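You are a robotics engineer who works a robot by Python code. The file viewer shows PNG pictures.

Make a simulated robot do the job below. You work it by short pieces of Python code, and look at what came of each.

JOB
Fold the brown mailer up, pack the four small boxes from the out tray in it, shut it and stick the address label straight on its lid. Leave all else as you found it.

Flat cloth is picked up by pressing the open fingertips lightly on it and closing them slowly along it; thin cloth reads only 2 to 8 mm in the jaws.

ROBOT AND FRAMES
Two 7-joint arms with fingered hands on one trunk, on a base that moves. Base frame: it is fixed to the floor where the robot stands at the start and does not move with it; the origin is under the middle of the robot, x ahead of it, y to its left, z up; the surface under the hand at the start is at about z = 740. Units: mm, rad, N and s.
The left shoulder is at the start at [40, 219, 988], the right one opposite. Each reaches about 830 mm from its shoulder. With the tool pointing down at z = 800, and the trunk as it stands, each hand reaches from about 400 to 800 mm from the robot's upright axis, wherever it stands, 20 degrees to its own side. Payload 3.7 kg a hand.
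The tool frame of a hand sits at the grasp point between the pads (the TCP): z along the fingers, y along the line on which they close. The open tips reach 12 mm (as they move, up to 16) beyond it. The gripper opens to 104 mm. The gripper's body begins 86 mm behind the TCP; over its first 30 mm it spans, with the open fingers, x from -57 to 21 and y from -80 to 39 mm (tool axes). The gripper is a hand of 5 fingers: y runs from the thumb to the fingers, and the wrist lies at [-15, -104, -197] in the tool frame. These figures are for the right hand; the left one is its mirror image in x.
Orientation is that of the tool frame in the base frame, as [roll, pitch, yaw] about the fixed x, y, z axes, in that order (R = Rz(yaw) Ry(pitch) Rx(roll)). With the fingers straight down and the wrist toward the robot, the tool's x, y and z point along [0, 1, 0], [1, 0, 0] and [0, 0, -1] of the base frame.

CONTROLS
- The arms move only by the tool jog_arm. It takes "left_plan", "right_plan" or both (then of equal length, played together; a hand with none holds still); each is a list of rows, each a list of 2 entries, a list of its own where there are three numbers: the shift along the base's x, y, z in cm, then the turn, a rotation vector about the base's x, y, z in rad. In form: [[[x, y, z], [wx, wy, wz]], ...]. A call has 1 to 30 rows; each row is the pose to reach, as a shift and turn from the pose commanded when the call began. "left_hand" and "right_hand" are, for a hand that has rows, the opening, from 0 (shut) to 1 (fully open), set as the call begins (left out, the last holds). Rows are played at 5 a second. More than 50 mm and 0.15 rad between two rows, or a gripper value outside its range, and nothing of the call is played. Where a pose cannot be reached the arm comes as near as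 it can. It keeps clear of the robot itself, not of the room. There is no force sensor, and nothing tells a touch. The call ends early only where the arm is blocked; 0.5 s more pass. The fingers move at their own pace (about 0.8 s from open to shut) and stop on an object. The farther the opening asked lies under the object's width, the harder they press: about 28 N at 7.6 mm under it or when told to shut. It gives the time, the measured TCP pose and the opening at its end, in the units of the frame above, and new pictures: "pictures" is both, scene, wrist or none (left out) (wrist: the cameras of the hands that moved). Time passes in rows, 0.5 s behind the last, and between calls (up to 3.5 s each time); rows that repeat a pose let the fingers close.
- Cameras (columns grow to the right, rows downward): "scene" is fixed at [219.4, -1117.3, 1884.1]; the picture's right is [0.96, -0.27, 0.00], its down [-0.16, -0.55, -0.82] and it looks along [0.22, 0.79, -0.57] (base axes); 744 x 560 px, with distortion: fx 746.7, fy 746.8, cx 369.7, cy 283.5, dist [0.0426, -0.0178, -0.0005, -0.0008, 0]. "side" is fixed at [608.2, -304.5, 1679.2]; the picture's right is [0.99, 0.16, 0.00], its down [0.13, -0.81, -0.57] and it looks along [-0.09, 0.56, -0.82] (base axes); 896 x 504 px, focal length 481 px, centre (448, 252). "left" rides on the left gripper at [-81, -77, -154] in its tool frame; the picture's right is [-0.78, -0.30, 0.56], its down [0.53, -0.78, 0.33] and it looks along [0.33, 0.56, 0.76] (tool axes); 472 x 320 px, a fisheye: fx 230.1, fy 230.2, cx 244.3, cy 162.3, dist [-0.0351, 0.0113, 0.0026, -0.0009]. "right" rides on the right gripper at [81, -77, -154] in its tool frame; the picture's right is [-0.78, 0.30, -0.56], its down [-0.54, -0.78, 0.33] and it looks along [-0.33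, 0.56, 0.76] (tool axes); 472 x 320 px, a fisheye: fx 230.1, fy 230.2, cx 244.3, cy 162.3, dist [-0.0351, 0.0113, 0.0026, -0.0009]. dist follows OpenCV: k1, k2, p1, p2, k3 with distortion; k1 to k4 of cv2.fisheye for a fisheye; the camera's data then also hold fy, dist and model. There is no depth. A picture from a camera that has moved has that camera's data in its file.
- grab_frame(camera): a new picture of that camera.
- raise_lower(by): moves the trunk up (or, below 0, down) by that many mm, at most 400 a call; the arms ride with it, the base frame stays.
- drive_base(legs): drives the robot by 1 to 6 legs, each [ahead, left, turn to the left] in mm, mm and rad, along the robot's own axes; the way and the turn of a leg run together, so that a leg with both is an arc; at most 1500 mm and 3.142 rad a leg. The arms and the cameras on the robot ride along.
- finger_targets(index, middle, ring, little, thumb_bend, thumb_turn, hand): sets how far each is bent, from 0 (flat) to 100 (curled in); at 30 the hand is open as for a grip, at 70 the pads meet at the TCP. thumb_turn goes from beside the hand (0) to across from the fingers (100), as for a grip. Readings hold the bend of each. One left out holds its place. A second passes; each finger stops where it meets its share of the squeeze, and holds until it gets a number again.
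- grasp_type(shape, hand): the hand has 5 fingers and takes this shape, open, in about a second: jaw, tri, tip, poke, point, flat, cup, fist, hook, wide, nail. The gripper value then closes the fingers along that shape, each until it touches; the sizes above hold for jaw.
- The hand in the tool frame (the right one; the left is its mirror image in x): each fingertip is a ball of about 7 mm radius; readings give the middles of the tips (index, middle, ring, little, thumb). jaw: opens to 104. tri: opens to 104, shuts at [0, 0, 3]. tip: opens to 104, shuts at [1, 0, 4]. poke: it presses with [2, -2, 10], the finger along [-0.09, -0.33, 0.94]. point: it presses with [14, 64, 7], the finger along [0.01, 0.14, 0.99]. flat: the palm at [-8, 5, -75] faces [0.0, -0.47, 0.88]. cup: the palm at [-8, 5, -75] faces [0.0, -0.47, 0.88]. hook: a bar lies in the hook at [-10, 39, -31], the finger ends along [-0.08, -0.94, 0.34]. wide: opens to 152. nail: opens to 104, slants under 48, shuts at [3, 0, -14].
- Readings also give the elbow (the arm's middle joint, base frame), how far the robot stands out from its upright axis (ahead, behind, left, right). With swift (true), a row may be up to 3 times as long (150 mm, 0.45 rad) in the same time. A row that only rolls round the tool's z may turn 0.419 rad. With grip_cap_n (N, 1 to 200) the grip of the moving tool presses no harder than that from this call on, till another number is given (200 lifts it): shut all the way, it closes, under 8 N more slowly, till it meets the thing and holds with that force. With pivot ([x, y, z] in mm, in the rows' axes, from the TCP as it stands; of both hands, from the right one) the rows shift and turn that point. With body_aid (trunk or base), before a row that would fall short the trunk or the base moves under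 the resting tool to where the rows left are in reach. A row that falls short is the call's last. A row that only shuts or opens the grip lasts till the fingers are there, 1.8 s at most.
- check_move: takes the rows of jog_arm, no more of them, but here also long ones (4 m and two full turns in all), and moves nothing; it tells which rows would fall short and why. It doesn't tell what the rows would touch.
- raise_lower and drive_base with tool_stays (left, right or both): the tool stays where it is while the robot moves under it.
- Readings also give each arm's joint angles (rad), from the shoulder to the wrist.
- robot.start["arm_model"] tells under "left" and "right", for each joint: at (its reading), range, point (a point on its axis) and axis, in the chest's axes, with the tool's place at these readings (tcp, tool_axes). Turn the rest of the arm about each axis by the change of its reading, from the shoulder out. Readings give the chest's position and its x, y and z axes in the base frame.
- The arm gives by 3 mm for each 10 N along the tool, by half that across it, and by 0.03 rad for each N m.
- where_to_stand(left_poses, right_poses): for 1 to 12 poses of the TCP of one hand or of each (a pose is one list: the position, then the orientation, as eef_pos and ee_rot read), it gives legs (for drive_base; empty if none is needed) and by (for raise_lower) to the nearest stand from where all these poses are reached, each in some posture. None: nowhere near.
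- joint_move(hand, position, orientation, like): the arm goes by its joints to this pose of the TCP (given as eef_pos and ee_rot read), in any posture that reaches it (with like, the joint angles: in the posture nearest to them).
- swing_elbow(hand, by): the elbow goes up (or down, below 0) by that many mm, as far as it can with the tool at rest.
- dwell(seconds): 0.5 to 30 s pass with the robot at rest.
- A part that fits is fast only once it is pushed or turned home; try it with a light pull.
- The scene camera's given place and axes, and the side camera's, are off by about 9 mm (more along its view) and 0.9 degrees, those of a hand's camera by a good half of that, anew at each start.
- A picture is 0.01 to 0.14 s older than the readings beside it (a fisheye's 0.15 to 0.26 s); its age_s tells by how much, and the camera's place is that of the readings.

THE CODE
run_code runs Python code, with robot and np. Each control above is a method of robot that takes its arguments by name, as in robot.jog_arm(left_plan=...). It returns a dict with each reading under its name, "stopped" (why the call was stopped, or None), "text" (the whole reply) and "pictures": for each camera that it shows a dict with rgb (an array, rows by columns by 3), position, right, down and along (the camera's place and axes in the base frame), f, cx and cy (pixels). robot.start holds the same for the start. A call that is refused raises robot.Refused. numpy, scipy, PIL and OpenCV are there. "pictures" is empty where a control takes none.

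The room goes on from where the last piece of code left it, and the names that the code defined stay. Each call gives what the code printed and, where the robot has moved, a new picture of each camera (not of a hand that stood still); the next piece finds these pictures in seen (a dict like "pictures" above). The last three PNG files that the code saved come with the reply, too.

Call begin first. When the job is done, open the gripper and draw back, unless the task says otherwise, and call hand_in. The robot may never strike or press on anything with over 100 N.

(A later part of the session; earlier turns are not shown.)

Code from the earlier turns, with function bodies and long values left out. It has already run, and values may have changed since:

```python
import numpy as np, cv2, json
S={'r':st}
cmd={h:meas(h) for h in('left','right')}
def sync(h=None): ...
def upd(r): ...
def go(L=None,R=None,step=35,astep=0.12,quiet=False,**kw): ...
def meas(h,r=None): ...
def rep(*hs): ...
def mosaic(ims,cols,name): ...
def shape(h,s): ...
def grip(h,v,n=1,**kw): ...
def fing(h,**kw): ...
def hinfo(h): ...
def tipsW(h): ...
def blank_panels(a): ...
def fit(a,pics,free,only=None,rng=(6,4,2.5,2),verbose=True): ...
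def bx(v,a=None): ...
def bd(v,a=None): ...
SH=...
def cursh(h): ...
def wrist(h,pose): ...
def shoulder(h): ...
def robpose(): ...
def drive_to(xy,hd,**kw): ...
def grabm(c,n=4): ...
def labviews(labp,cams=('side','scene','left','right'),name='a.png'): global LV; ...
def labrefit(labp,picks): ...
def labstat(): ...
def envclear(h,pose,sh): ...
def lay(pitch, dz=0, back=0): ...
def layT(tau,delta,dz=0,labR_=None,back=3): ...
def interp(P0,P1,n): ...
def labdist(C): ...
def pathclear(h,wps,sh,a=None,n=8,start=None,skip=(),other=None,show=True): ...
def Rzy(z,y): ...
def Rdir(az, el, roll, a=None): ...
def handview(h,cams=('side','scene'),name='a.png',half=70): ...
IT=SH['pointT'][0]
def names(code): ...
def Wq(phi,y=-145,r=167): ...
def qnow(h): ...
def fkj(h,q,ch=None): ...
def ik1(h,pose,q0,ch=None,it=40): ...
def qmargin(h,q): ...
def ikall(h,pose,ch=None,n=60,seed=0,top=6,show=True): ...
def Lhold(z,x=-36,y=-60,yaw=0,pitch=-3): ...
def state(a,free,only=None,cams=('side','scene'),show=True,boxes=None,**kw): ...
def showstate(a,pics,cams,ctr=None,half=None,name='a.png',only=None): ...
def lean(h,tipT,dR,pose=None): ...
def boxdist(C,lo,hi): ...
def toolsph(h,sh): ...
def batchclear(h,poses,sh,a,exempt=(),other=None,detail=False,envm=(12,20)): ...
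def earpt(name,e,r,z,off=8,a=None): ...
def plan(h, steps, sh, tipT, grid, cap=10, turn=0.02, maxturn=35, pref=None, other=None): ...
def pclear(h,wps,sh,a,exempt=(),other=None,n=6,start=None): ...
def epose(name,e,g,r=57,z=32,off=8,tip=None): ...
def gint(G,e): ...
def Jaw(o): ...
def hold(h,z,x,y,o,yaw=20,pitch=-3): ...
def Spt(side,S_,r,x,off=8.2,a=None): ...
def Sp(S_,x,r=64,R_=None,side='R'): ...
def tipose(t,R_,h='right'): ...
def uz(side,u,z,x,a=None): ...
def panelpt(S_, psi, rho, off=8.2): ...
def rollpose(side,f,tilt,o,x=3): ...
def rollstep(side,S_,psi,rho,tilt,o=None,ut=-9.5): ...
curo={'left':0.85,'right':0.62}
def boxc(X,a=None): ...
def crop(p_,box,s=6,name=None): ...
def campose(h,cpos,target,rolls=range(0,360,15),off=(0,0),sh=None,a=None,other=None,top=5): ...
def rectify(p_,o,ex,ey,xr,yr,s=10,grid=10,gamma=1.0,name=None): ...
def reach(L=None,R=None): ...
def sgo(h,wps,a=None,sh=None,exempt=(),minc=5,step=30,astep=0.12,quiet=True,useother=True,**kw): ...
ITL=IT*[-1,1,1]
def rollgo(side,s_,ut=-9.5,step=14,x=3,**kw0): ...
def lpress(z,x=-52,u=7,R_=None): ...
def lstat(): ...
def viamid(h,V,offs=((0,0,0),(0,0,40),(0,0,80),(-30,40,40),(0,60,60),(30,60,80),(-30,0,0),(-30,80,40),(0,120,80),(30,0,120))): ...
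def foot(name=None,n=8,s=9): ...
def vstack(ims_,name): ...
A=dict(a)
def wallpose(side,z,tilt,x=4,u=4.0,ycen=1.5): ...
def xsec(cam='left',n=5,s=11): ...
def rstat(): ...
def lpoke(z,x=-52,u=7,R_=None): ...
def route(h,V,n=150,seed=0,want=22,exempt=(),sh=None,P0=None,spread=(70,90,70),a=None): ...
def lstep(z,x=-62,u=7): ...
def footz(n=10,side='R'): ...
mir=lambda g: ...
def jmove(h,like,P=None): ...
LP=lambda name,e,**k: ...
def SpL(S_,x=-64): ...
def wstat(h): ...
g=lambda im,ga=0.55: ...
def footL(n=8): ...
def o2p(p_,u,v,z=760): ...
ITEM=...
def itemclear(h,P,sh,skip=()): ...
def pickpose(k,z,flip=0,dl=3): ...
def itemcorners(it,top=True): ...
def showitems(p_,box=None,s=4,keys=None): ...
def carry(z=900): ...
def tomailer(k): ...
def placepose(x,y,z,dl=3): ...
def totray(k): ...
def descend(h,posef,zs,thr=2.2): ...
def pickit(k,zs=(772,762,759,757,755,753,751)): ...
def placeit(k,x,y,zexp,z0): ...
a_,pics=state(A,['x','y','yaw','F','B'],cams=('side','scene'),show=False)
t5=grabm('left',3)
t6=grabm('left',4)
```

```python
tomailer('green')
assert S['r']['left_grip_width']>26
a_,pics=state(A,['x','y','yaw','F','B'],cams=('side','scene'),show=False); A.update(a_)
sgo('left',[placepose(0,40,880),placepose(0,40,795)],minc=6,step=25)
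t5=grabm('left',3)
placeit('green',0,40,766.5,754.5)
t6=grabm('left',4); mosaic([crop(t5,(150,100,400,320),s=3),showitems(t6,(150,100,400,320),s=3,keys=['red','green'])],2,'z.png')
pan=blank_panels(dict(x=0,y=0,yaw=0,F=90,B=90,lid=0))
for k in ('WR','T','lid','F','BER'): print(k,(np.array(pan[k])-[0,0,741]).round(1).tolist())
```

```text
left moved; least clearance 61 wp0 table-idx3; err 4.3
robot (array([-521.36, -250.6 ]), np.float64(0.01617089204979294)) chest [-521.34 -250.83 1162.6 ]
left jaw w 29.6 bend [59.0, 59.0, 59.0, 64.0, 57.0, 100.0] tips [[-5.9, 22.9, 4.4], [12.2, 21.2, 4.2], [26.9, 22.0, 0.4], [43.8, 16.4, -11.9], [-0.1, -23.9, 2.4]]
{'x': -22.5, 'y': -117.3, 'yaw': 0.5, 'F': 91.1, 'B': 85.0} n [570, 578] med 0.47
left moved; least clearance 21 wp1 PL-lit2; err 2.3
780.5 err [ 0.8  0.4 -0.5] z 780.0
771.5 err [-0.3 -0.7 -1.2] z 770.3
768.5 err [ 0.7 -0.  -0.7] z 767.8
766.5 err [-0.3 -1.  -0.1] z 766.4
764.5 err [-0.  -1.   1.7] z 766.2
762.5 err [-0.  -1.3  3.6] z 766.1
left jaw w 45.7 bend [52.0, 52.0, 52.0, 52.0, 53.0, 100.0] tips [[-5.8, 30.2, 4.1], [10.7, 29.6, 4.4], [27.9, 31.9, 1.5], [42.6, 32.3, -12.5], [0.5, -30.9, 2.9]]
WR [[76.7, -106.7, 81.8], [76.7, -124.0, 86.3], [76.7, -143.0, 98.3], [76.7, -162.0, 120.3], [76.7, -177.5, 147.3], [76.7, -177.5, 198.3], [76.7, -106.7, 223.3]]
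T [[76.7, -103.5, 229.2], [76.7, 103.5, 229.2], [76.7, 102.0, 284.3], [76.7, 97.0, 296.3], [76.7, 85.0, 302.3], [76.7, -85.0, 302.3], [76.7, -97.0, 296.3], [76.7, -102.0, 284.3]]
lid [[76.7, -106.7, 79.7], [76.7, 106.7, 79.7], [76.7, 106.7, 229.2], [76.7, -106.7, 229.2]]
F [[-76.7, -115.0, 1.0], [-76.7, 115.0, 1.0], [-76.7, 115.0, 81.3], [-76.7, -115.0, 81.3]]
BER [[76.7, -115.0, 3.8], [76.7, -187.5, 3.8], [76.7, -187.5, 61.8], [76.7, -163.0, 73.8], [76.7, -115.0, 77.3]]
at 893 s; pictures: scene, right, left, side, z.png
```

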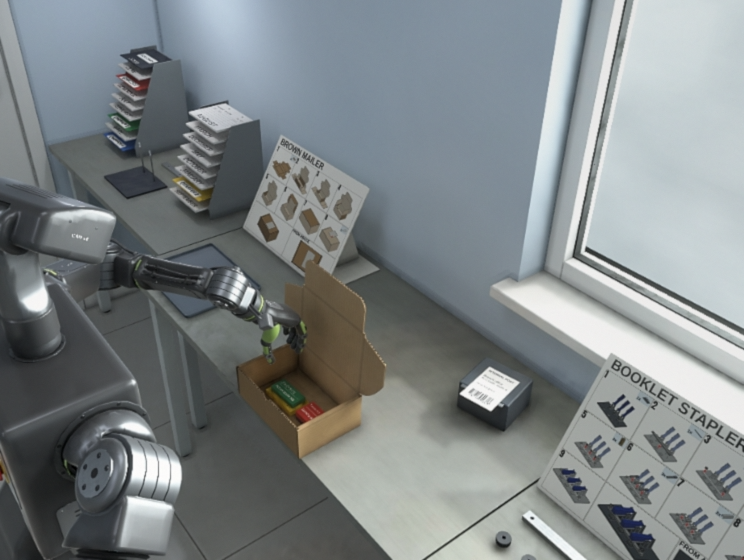

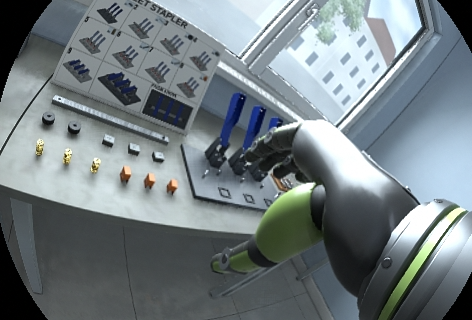

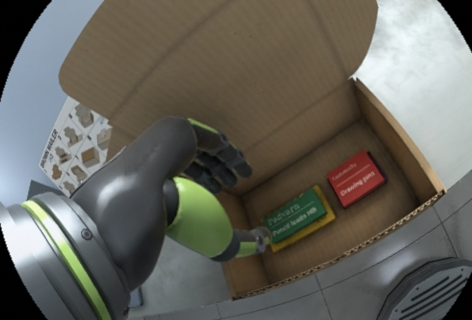

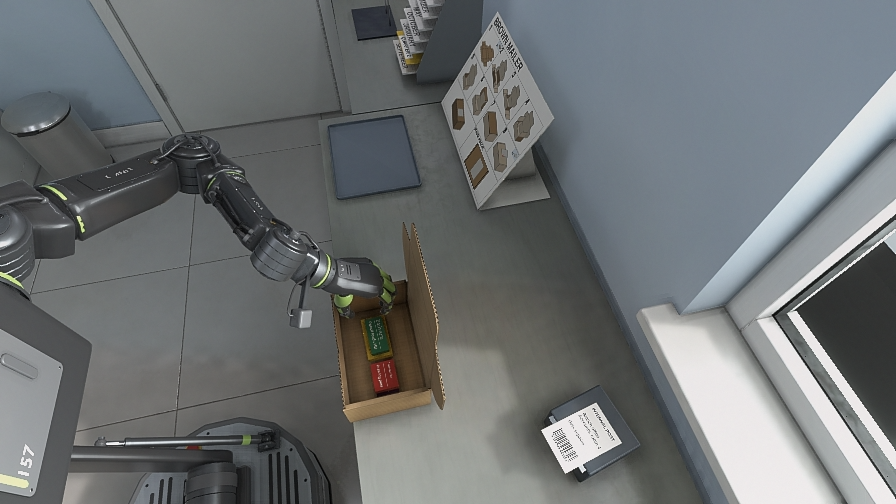

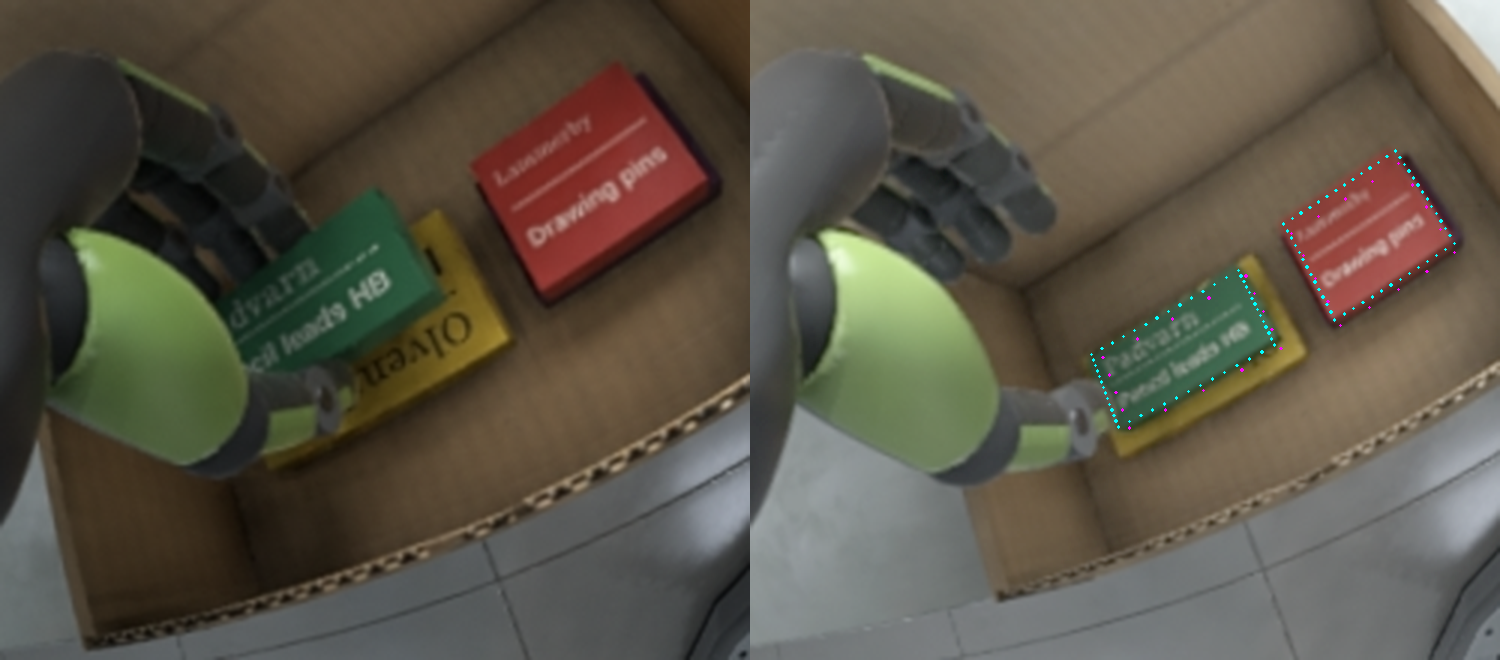

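```python
for o in (0.5,0.6,0.7):
  for yaw in (0,10):
    for pitch in (-3,3,8):
      out=[]
      for x in (-50,-46,-42,-38):
        P=hold('left',750,x,35,o,yaw=yaw,pitch=pitch)
        b,w=batchclear('left',[P],Jaw(o),A,[('base','*'),('table','idx3'),('table','mid3'),('table','ring3')],None,True); ic=itemclear('left',P,Jaw(o))
        out.append('%d: %.0f %s / %.0f'%(x,b[0],w[0],ic[0]))
      print(o,yaw,pitch,out)
def wingpt(side,e,r,s,lam=0,B=None,off=8.2):
    sy=-1 if side=='R' else 1; B=A['B'] if B is None else B
    h0=np.array([76.7+78.7*np.cos(np.radians(B)),0,1+78.7*np.sin(np.radians(B))]); t=np.radians(B+lam)
    d=np.array([np.cos(t),0,np.sin(t)]); f=np.array([-np.sin(t),0,np.cos(t)]); y=np.array([0,sy,0.]); e=np.radians(e)
    return bx(h0+s*d+106.7*y+r*(np.cos(e)*y+np.sin(e)*f)+off*(np.sin(e)*y-np.cos(e)*f))
print(wingpt('R',0,58,72),wingpt('R',128,52,72))
```

```text
0.5 0 -3 ['-50: 4 F-palm / 7', '-46: 5 F-palm / 4', '-42: 6 F-palm / 1', '-38: 7 F-palm / -2']
0.5 0 3 ['-50: 9 F-palm / 5', '-46: 10 F-palm / 2', '-42: 12 F-palm / -0', '-38: 9 F-th1 / -3']
0.5 0 8 ['-50: 12 table-mid2 / 4', '-46: 11 F-th1 / 1', '-42: 8 F-th1 / -2', '-38: 4 F-th1 / -4']
0.5 10 -3 ['-50: 2 F-palm / 7', '-46: 4 F-palm / 4', '-42: 5 F-palm / 2', '-38: 6 F-palm / -2']
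0.5 10 3 ['-50: 8 F-palm / 6', '-46: 9 F-palm / 2', '-42: 11 F-palm / -0', '-38: 10 F-th1 / -3']
0.5 10 8 ['-50: 12 F-palm / 4', '-46: 12 table-mid2 / 1', '-42: 9 F-th1 / -2', '-38: 5 F-th1 / -4']
0.6 0 -3 ['-50: 0 F-palm / 8', '-46: 3 F-palm / 5', '-42: 5 F-palm / 2', '-38: 5 F-palm / -1']
0.6 0 3 ['-50: 8 F-palm / 6', '-46: 9 F-palm / 3', '-42: 10 F-palm / 1', '-38: 12 F-palm / -2']
0.6 0 8 ['-50: 12 F-palm / 5', '-46: 13 table-mid2 / 2', '-42: 13 F-th1 / -1', '-38: 9 F-th1 / -3']
0.6 10 -3 ['-50: -1 F-palm / 8', '-46: 1 F-palm / 5', '-42: 3 F-palm / 2', '-38: 5 F-palm / -1']
0.6 10 3 ['-50: 5 F-palm / 6', '-46: 8 F-palm / 3', '-42: 9 F-palm / 1', '-38: 10 F-palm / -2']
0.6 10 8 ['-50: 11 F-palm / 5', '-46: 12 F-palm / 2', '-42: 13 table-mid2 / -1', '-38: 10 F-th1 / -3']
0.7 0 -3 ['-50: -2 F-palm / 9', '-46: -0 F-palm / 6', '-42: 2 F-palm / 3', '-38: 5 F-palm / -0']
0.7 0 3 ['-50: 4 F-palm / 7', '-46: 7 F-palm / 4', '-42: 9 F-palm / 2', '-38: 10 F-palm / -2']
0.7 0 8 ['-50: 10 F-palm / 6', '-46: 12 F-palm / 3', '-42: 13 F-palm / 0', '-38: 14 F-th1 / -3']
0.7 10 -3 ['-50: -3 F-palm / 9', '-46: -2 F-palm / 6', '-42: -0 F-palm / 3', '-38: 2 F-palm / -0']
0.7 10 3 ['-50: 2 F-palm / 8', '-46: 4 F-palm / 4', '-42: 7 F-palm / 2', '-38: 9 F-palm / -2']
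0.7 10 8 ['-50: 7 F-palm / 6', '-46: 10 F-palm / 3', '-42: 12 F-palm / 0', '-38: 14 F-palm / -2']
[  76.87 -281.13  891.43] [  22.1  -198.07  896.11]
at 893 s; pictures: none, as the robot has not moved
```

```python
def wr(e): return float(np.interp(e,[0,60,130],[61,55,54]))
HL=hold('left',775,0,38,0.85,yaw=10)
print(batchclear('left',[HL],Jaw(0.85),A,[],None,True))
grid=[(az,el,ro) for az in range(30,141,10) for el in (15,25,35,45,55) for ro in range(-30,76,15)]
def wsteps(side,es):
    return [(wingpt(side,e,wr(e),75),dict(A,**{'W'+side:max(e,0)}),[('W'+side,'idx3')]) for e in es]
ES=(-15,0,25,50,75,100,115,130)
print(shoulder('right'),robpose())
WP=plan('right',wsteps('R',ES),SH['pointS'],IT,grid,cap=14,other=(HL,Jaw(0.85)))
for p_ in WP:
    sol=ikall('right',p_,n=8,show=False); print(p_[0].round(),wrist('right',p_).round(),(round(sol[0][0],2),sol[0][1].round(2)) if sol else None)
```

```text
(array([5.04]), array(['F-th1'], dtype=object))
[-482.56 -470.68 1162.09] (array([-521.36, -250.6 ]), np.float64(0.01617089204979294))
(100, 15, 75) clear 18 WR-idx2 reach 546
(110, 15, 75) clear 6 WR-idx2 reach 570
(110, 15, 75) clear 10 WR-idx2 reach 547
(110, 15, 75) clear 14 WR-idx2 reach 527
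(100, 15, 75) clear 15 WR-idx2 reach 479
(90, 15, 75) clear 15 WR-idx2 reach 446
(80, 15, 75) clear 15 WR-idx2 reach 428
(80, 15, 75) clear 13 WR-idx2 reach 436
[  38. -297.  864.] [ -20. -513.  875.] (np.float64(0.9), array([ 0.98,  0.59, -1.51,  1.07,  0.2 ,  0.7 ,  2.1 ]))
[  27. -311.  865.] [   7. -533.  876.] (np.float64(0.75), array([ 1.  ,  0.53, -1.48,  0.87,  0.  ,  0.97,  2.25]))
[   1. -307.  867.] [ -19. -529.  878.] (np.float64(0.77), array([ 0.97,  0.61, -1.47,  1.06,  0.01,  0.87,  2.23]))
[ -19. -293.  869.] [ -39. -515.  880.] (np.float64(0.82), array([ 0.96,  0.66, -1.5 ,  1.19,  0.05,  0.78,  2.18]))
[ -36. -263.  870.] [ -95. -479.  881.] (np.float64(1.1), array([ 0.87,  0.72, -1.47,  1.47,  0.31,  0.45,  1.89]))
[ -43. -230.  871.] [-138. -432.  882.] (np.float64(1.05), array([ 0.59,  0.65, -1.15,  1.64,  0.37,  0.14,  1.64]))
[ -41. -206.  870.] [-170. -388.  881.] (np.float64(0.86), array([ 0.33,  0.46, -0.86,  1.72, -0.01, -0.09,  1.76]))
[ -35. -193.  870.] [-164. -375.  881.] (np.float64(0.84), array([ 0.96,  0.58, -1.73,  1.69,  2.  ,  0.58,  0.28]))
at 893 s; pictures: none, as the robot has not moved
```

```python
def pointshape(h):
    shape(h,'point'); fing(h,thumb_bend=30); fing(h,thumb_turn=10); fing(h,thumb_turn=10); fing(h,thumb_bend=100); upd(robot.dwell(seconds=1)); hinfo(h)
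pointshape('right')
grip('left',0.85,n=2,grip_cap_n=200); curo['left']=0.85
sgo('left',[hold('left',870,-8,38,0.85,yaw=10,pitch=0)],minc=8)
drive_to((-485,-235),0,tool_stays='left')
upd(robot.raise_lower(by=-20,tool_stays='left')); sync(); rep()
a_,pics=state(A,['x','y','yaw','F','B'],cams=('side','scene','left'),show=False); A.update(a_)
HLp=lambda z: hold('left',z,-3,38,0.85,yaw=10,pitch=0)
sgo('left',[HLp(790)],minc=4,step=25)
for z in (778,774,770,767):
    go(L=[HLp(z)],quiet=True); print(z,(meas('left')[0]-cmd['left'][0]).round(1),tipsW('left')[:,2].round(1))
```

```text
right fingers w 35.9 bend [29.0, 100.0, 100.0, 100.0, 100.0, 75.0] tips [[14.4, 62.8, -0.5], [-8.5, -7.3, -57.4], [-25.9, -9.6, -61.8], [-36.4, -10.0, -66.9], [32.1, 37.9, -41.0]]
left moved; least clearance 36 wp0 lid-mid1; err 2.4
robot (array([-487.26, -235.74]), np.float64(0.18805823058903925)) chest [-486.27 -237.55 1163.  ]
left pos [-83.55 -81.71 874.  ] err [0. 0. 0.] rerr [0. 0. 0.] w 88.1 q [0.99, 0.94, -1.22, 2.34, 0.65, -1.43, 1.15] elb [-274.  230. 1039.]
right pos [-163.24 -814.35  926.1 ] err [0. 0. 0.] rerr [0. 0. 0.] w 30.5 q [-0.81, 0.65, 1.02, 2.15, 0.79, -0.72, 0.28] elb [-611. -663.  971.]
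{'x': -22.0, 'y': -116.3, 'yaw': 0.5, 'F': 91.3, 'B': 85.1} n [610, 591, 410] med 0.54
left moved; least clearance 12 wp0 F-th2; err 2.1
778 [ 1.4 -0.2 -1.7] [775.8 776.2 780.3 796.8 777.2]
774 [0.4 0.8 1. ] [774.8 775.2 779.3 795.9 775.6]
770 [-0.3  0.1  3.5] [773.6 774.2 778.2 794.7 773.7]
767 [0.5 0.3 5.6] [773.1 775.5 777.8 794.4 772.4]
at 909 s; pictures: scene, right, left, side
```

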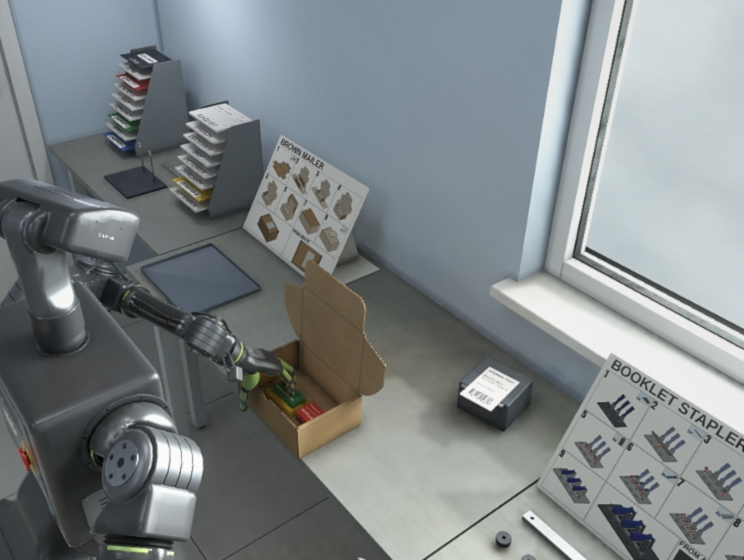

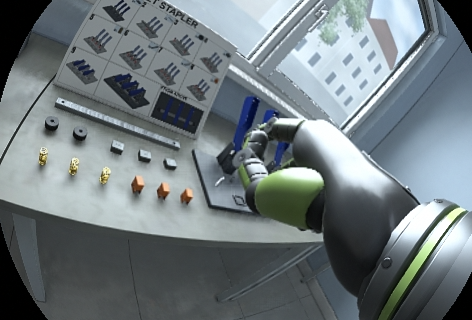

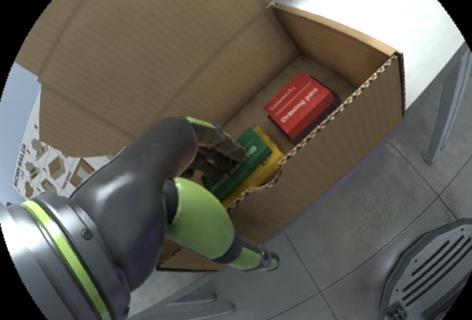

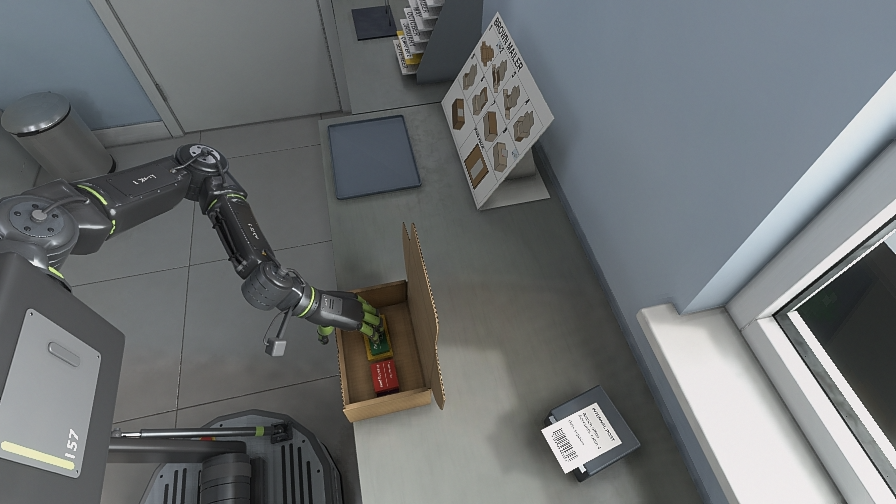

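```python
GW={-15:(115,18,75),25:(116,18,75),50:(112,18,75),75:(102,18,75),100:(90,18,75),115:(82,18,75),130:(78,18,75)}
def WPose(side,e,r=None,s=75,lam=0,dx=0):
    g=gint(GW,e); tip=IT
    if side=='L': g=mir(g); tip=ITL
    R_=Rdir(*g); return (wingpt(side,e,wr(e) if r is None else r,s,lam)+bd([dx,0,0])-R_@tip,R_)
othL=(meas('left'),cursh('left'))
for e in ES:
    P=WPose('R',e); print(e,batchclear('right',[P],cursh('right'),dict(A,WR=max(e,0)),[('WR','idx3')],othL,True),round(np.linalg.norm(wrist('right',P)-shoulder('right'))))
V0=(np.array([-90.,-480,950]),Rdir(60,25,30)); V1=WPose('R',-8,r=125); V2=WPose('R',-14)
sgo('right',[V0,V1,V2],minc=8); rep('right')
print(reach(R=[WPose('R',e) for e in ES[1:]]))
a_,pics=state(A,['x','y','yaw'],cams=('side','scene','right'),show=True)
```

```text
-15 (array([20.65]), array(['WR-th3'], dtype=object)) 562
0 (array([6.68]), array(['WR-idx2'], dtype=object)) 550
25 (array([11.53]), array(['WR-idx2'], dtype=object)) 529
50 (array([14.26]), array(['WR-idx2'], dtype=object)) 493
75 (array([14.98]), array(['WR-idx2'], dtype=object)) 442
100 (array([14.72]), array(['WR-idx2'], dtype=object)) 401
115 (array([14.24]), array(['WR-idx2'], dtype=object)) 386
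130 (array([13.11]), array(['WR-idx2'], dtype=object)) 386
right moved; least clearance 15 wp2 WR-idx3; err 1.1
right pos [  45.   -311.88  865.3 ] err [ 0.7  -0.12  0.84] rerr [ 0.28 -0.1  -0.05] w 30.5 q [0.66, 0.36, -0.42, 0.98, 2.02, -1.27, -0.42] elb [-250. -560.  912.]
True
{'x': -21.7, 'y': -116.7, 'yaw': 0.6} n [598, 543, 544] med 0.52
at 914 s; pictures: scene, right, side, a.png
```

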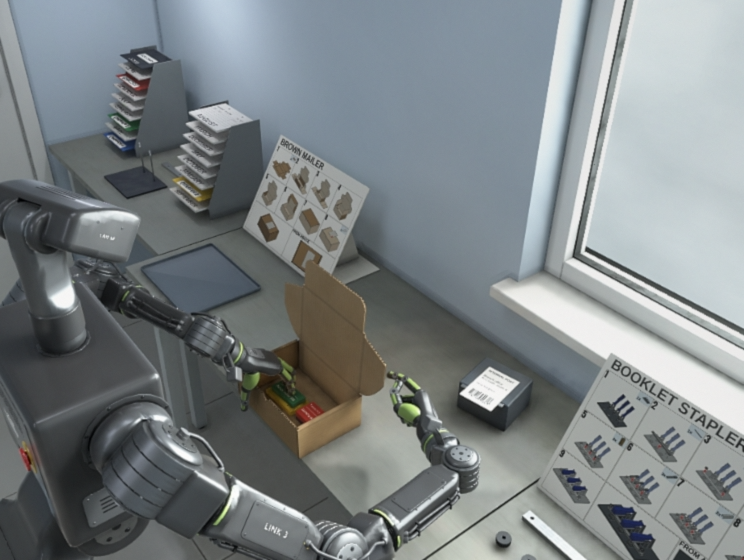

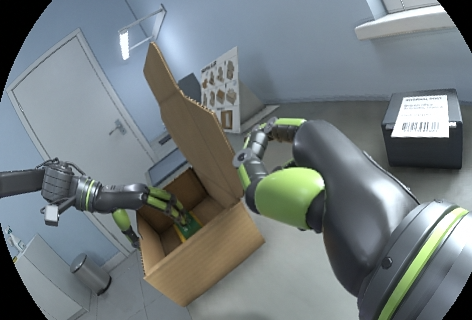

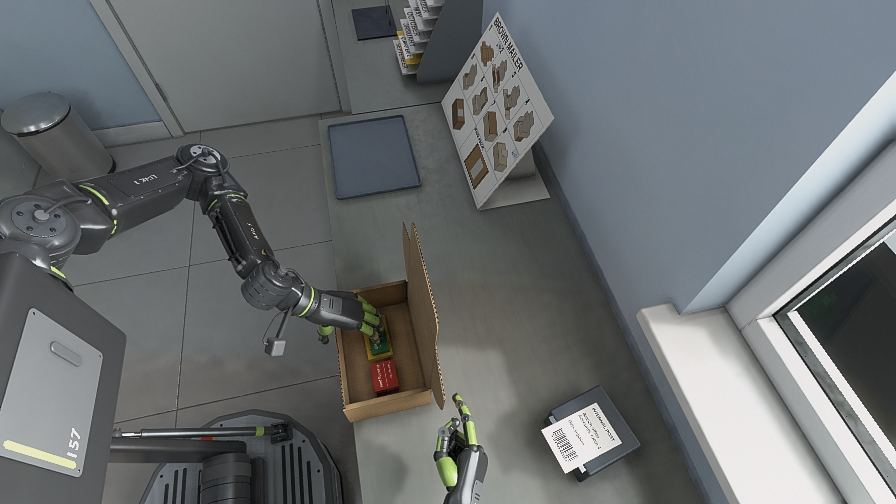

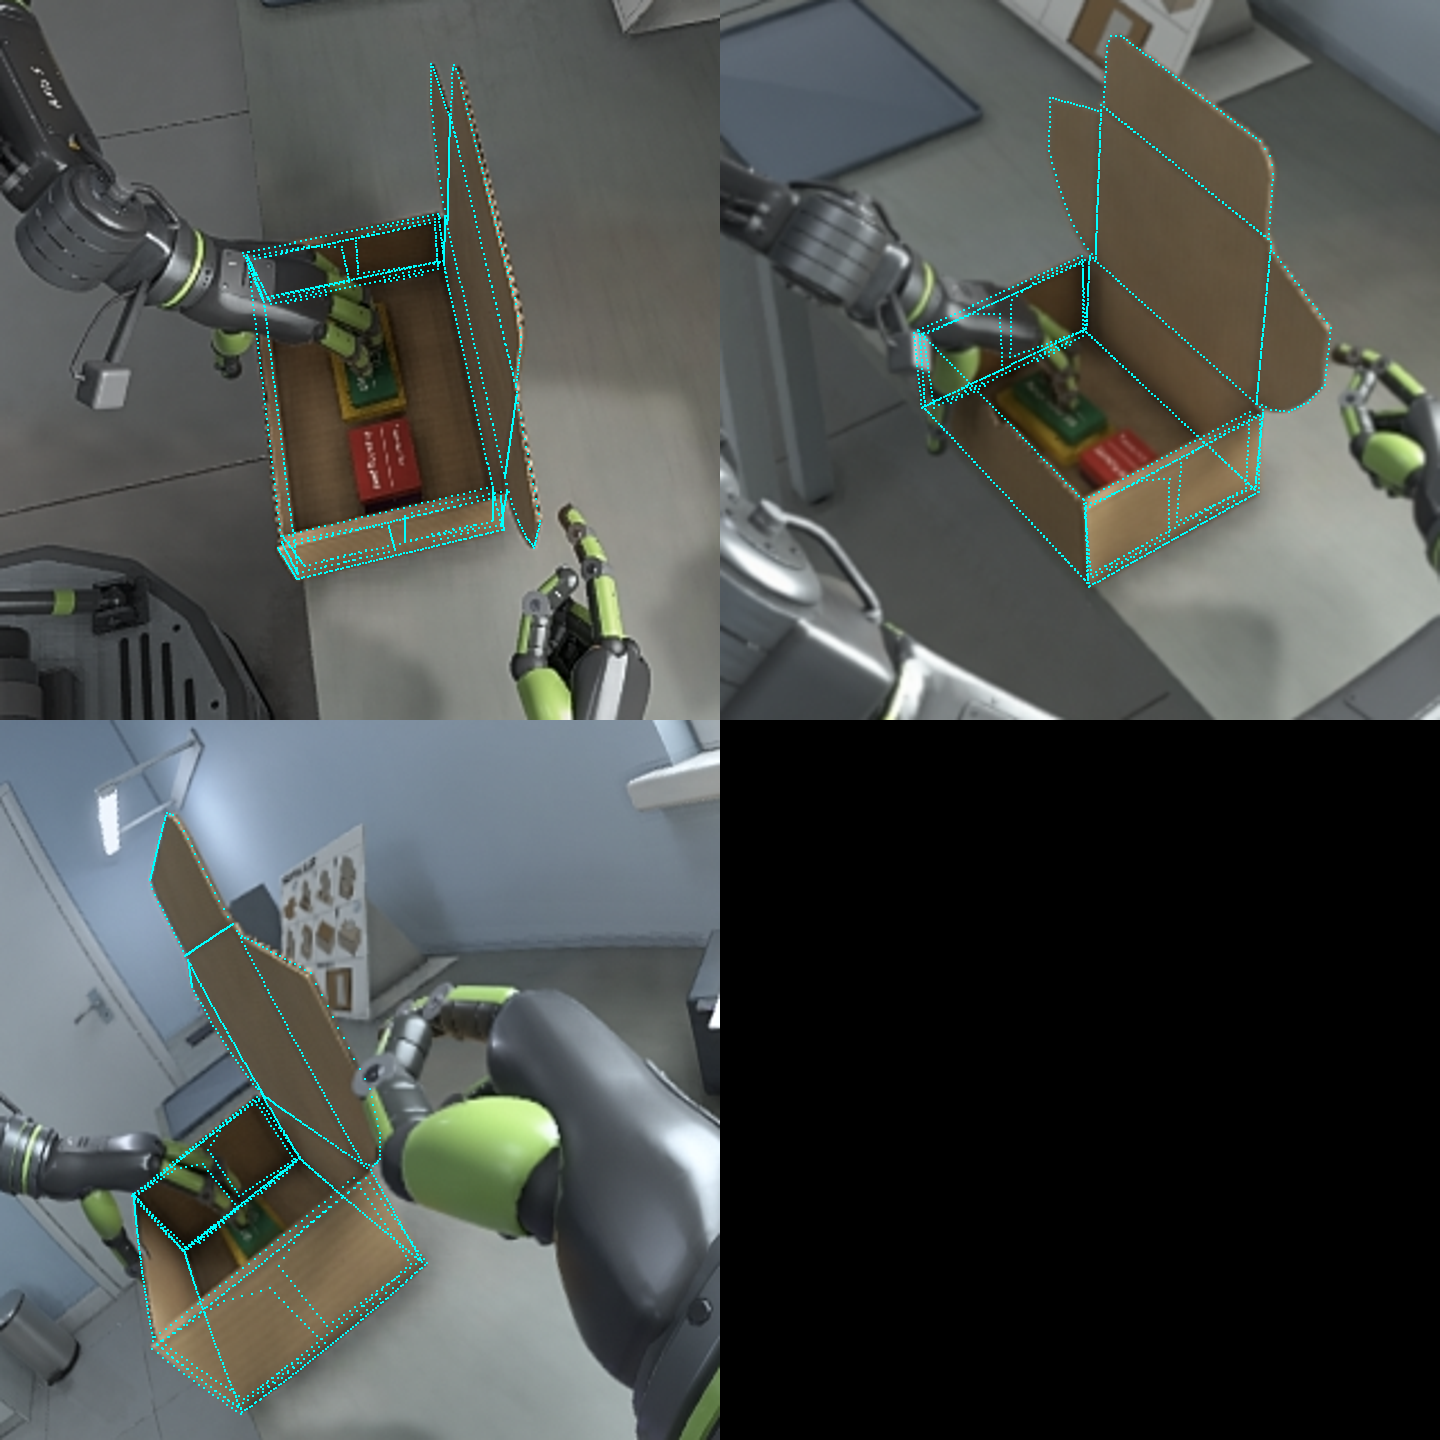

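```python
A.update(a_)
def wingrel(side,a,t):
    pan=blank_panels(a); W_=pan['W'+side]; d=W_[6]-W_[0]; d/=np.linalg.norm(d); u=W_[4]-W_[0]; u-=d*(u@d); u/=np.linalg.norm(u); n=np.cross(d,u)
    v=t-W_[0]; return np.array([v@u,v@d+2.1,abs(v@n)]).round(1)
def wfit(side,guesses,cams,free=None):
    pics=[grabm(c) for c in cams]; best=None; t=tipsW('right' if side=='R' else 'left')[0]
    for W_,B_,l_ in guesses:
        a=dict(A); a.update({'W'+side:W_,'B':B_,'lid':l_})
        a=fit(a,pics,free or ['B','lid','W'+side]); print('   tip r,s,off',wingrel(side,a,t))
    showstate(a,pics,cams); return a,pics
go(R=[WPose('R',e) for e in (0,12,25,40,55)],step=12,quiet=True); rep()
a_,pics=wfit('R',[(35,90,10),(45,88,5)],('side','scene','right'))
```

```text
left pos [-76.47 -81.02 777.8 ] err [ 1.19 -0.31  6.8 ] rerr [ 0.   -1.72 -0.08] w 88.2 q [0.78, 0.91, -1.31, 2.18, 0.34, -1.23, 1.18] elb [-296.  221.  997.]
right pos [ -20.45 -291.78  871.6 ] err [ 0.52 -2.03  1.76] rerr [ 0.06 -0.08 -0.36] w 30.8 q [0.37, 0.46, -0.39, 1.47, 1.95, -1.02, -0.22] elb [-324. -589.  884.]
{'B': 89.1, 'lid': 12.4, 'WR': 31.2} n [452, 546, 525] med 0.51
   tip r,s,off [40.1 82.3 13.5]
{'B': 89.1, 'lid': 3.4, 'WR': 41.0} n [538, 436, 433] med 0.5
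   tip r,s,off [45.7 79.8 10.3]
at 917 s; pictures: scene, right, side, a.png
```

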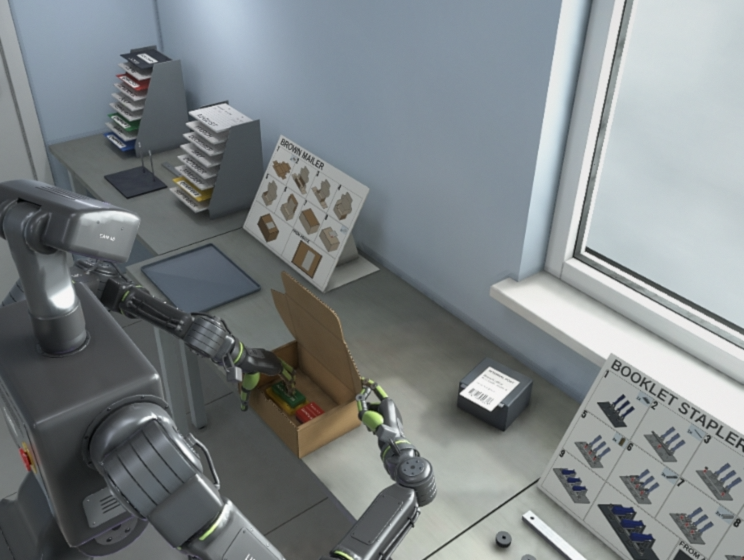

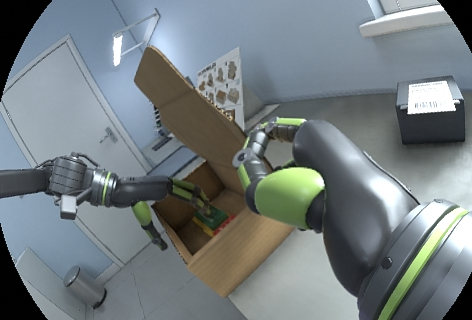

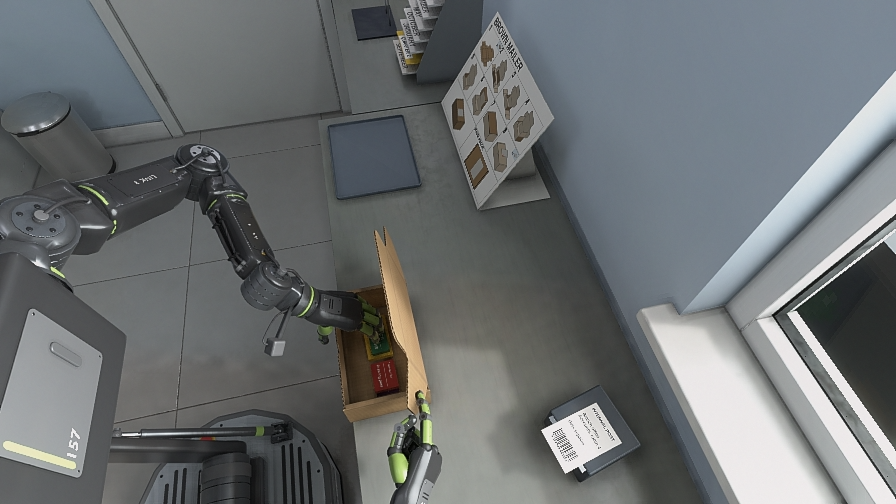

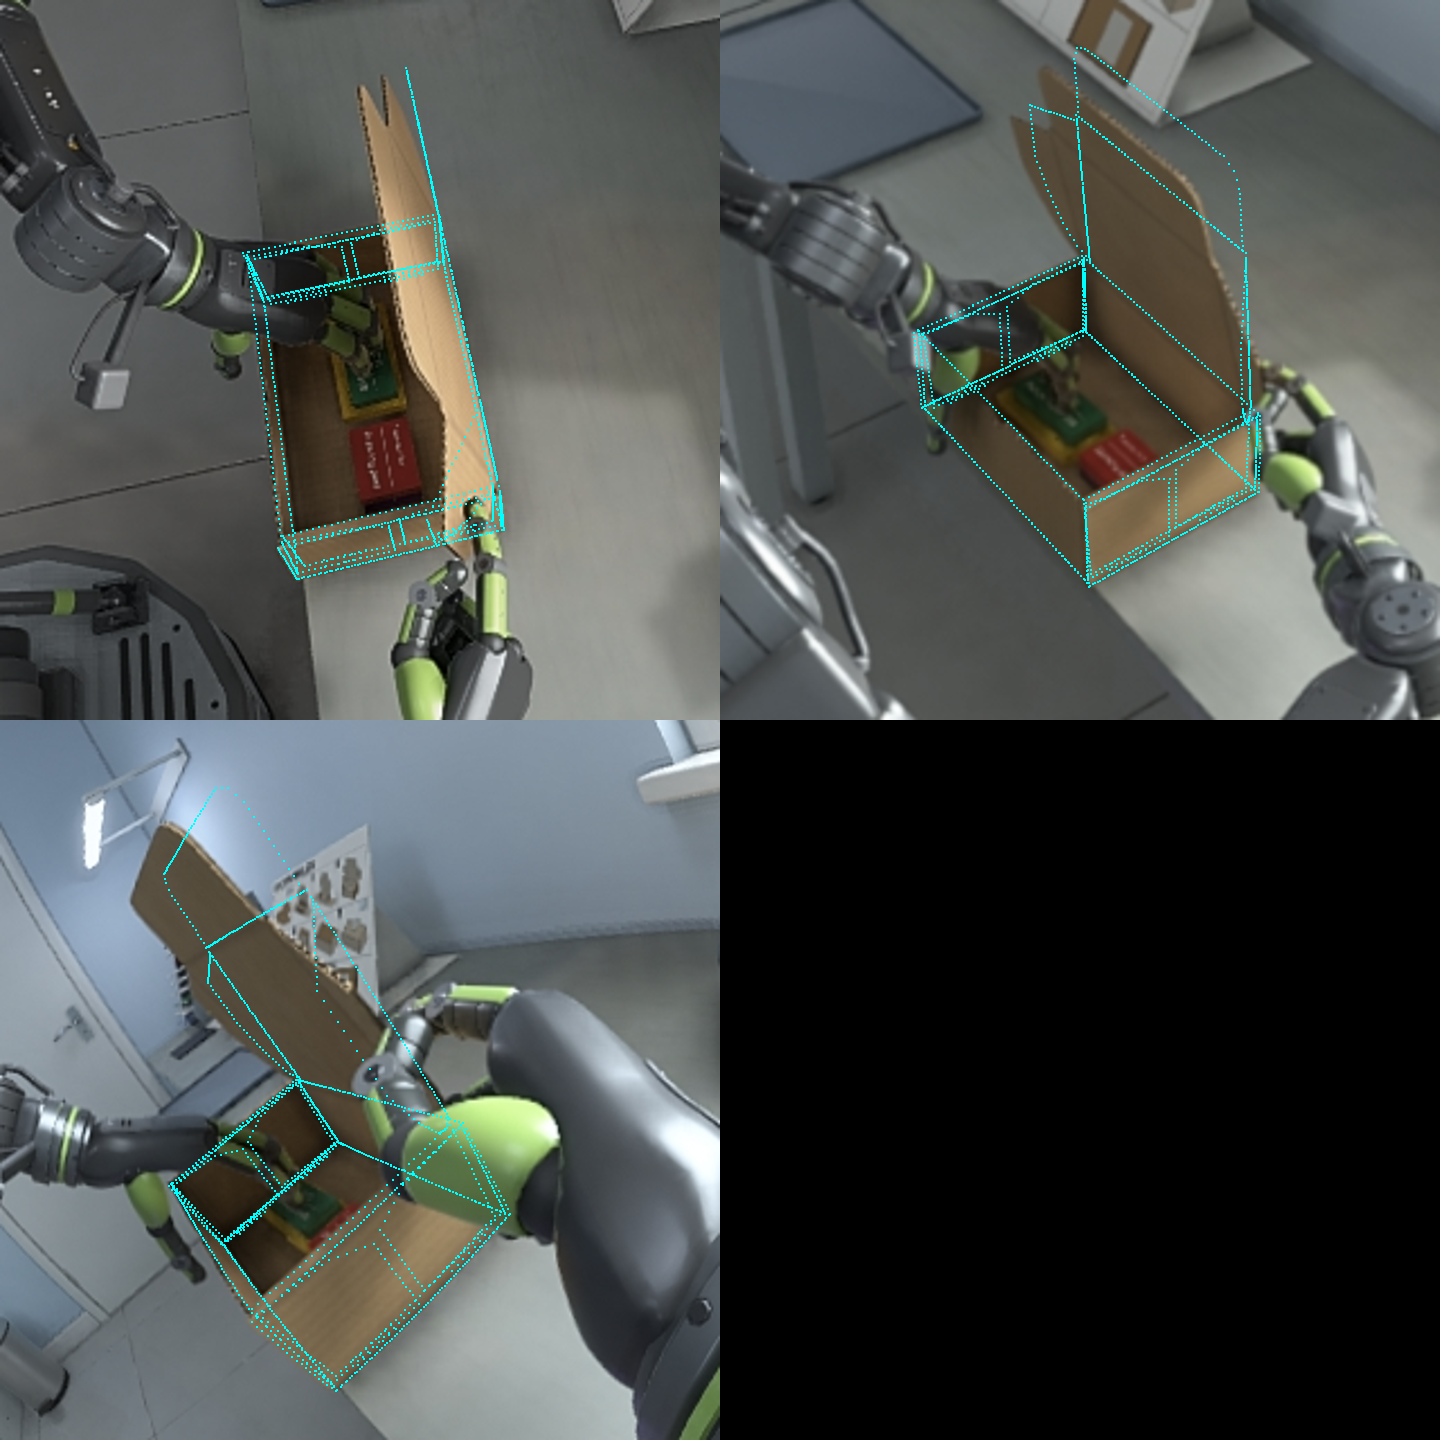

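```python
a_,pics=wfit('R',[(20,90,15),(8,90,22),(14,90,18)],('side','scene','right'))
```

```text
{'B': 89.1, 'lid': 12.5, 'WR': 18.0} n [478, 533, 527] med 0.52
   tip r,s,off [42.1 82.3  4. ]
{'B': 88.9, 'lid': 23.4, 'WR': 8.2} n [370, 441, 439] med 0.52
   tip r,s,off [40.  82.7 12. ]
{'B': 88.8, 'lid': 19.4, 'WR': 13.3} n [438, 442, 435] med 0.52
   tip r,s,off [40.2 82.9  9.6]
at 917 s; pictures: a.png
```

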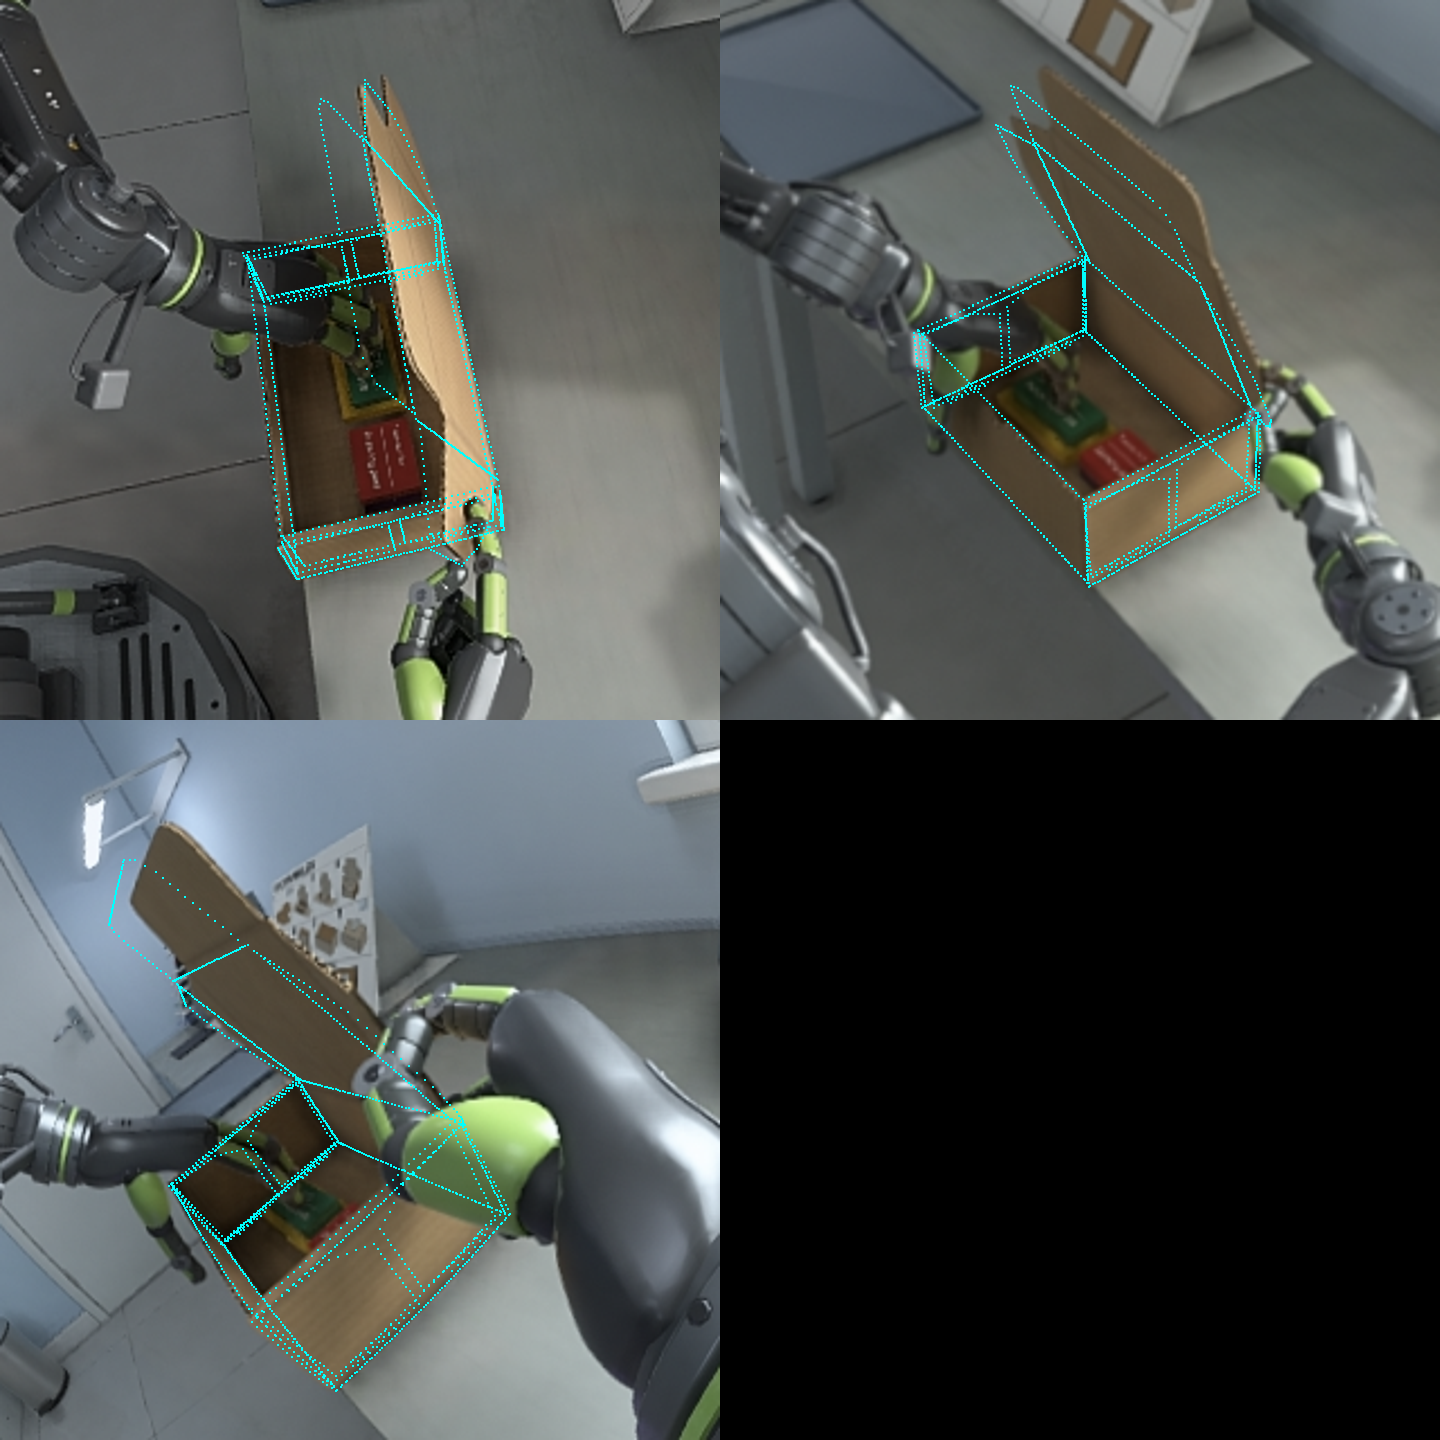

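```python
def WPose2(side,e,lam,r=42,s=80,B=88):
    g=gint(GW,max(e,55)); tip=IT
    if side=='L': g=mir(g); tip=ITL
    R_=Rdir(*g); return (wingpt(side,e,r,s,lam,B=B)-R_@tip,R_)
seq=[(33,9),(45,5.5),(60,3),(75,1),(90,0),(100,0),(110,0)]
for e,l in seq+[(130,0)]:
    print(e,batchclear('right',[WPose2('R',e,l)],cursh('right'),dict(A,WR=e,B=88,lid=l),[('WR','idx3')],othL,True))
go(R=[WPose2('R',e,l) for e,l in seq[:4]],step=10,quiet=True)
a_,pics=wfit('R',[(75,88,1)],('side','scene','right','left'))
```

```text
33 (array([13.29]), array(['WR-th3'], dtype=object))
45 (array([15.49]), array(['WR-idx2'], dtype=object))
60 (array([16.14]), array(['WR-idx2'], dtype=object))
75 (array([16.12]), array(['WR-idx2'], dtype=object))
90 (array([15.84]), array(['WR-idx2'], dtype=object))
100 (array([15.49]), array(['WR-idx2'], dtype=object))
110 (array([15.07]), array(['WR-idx2'], dtype=object))
130 (array([13.28]), array(['WR-idx2'], dtype=object))
{'B': 87.9, 'lid': 4.7, 'WR': 76.5} n [537, 387, 229, 207] med 0.71
   tip r,s,off [36.2 83.1 16.8]
at 918 s; pictures: scene, right, side, a.png
```

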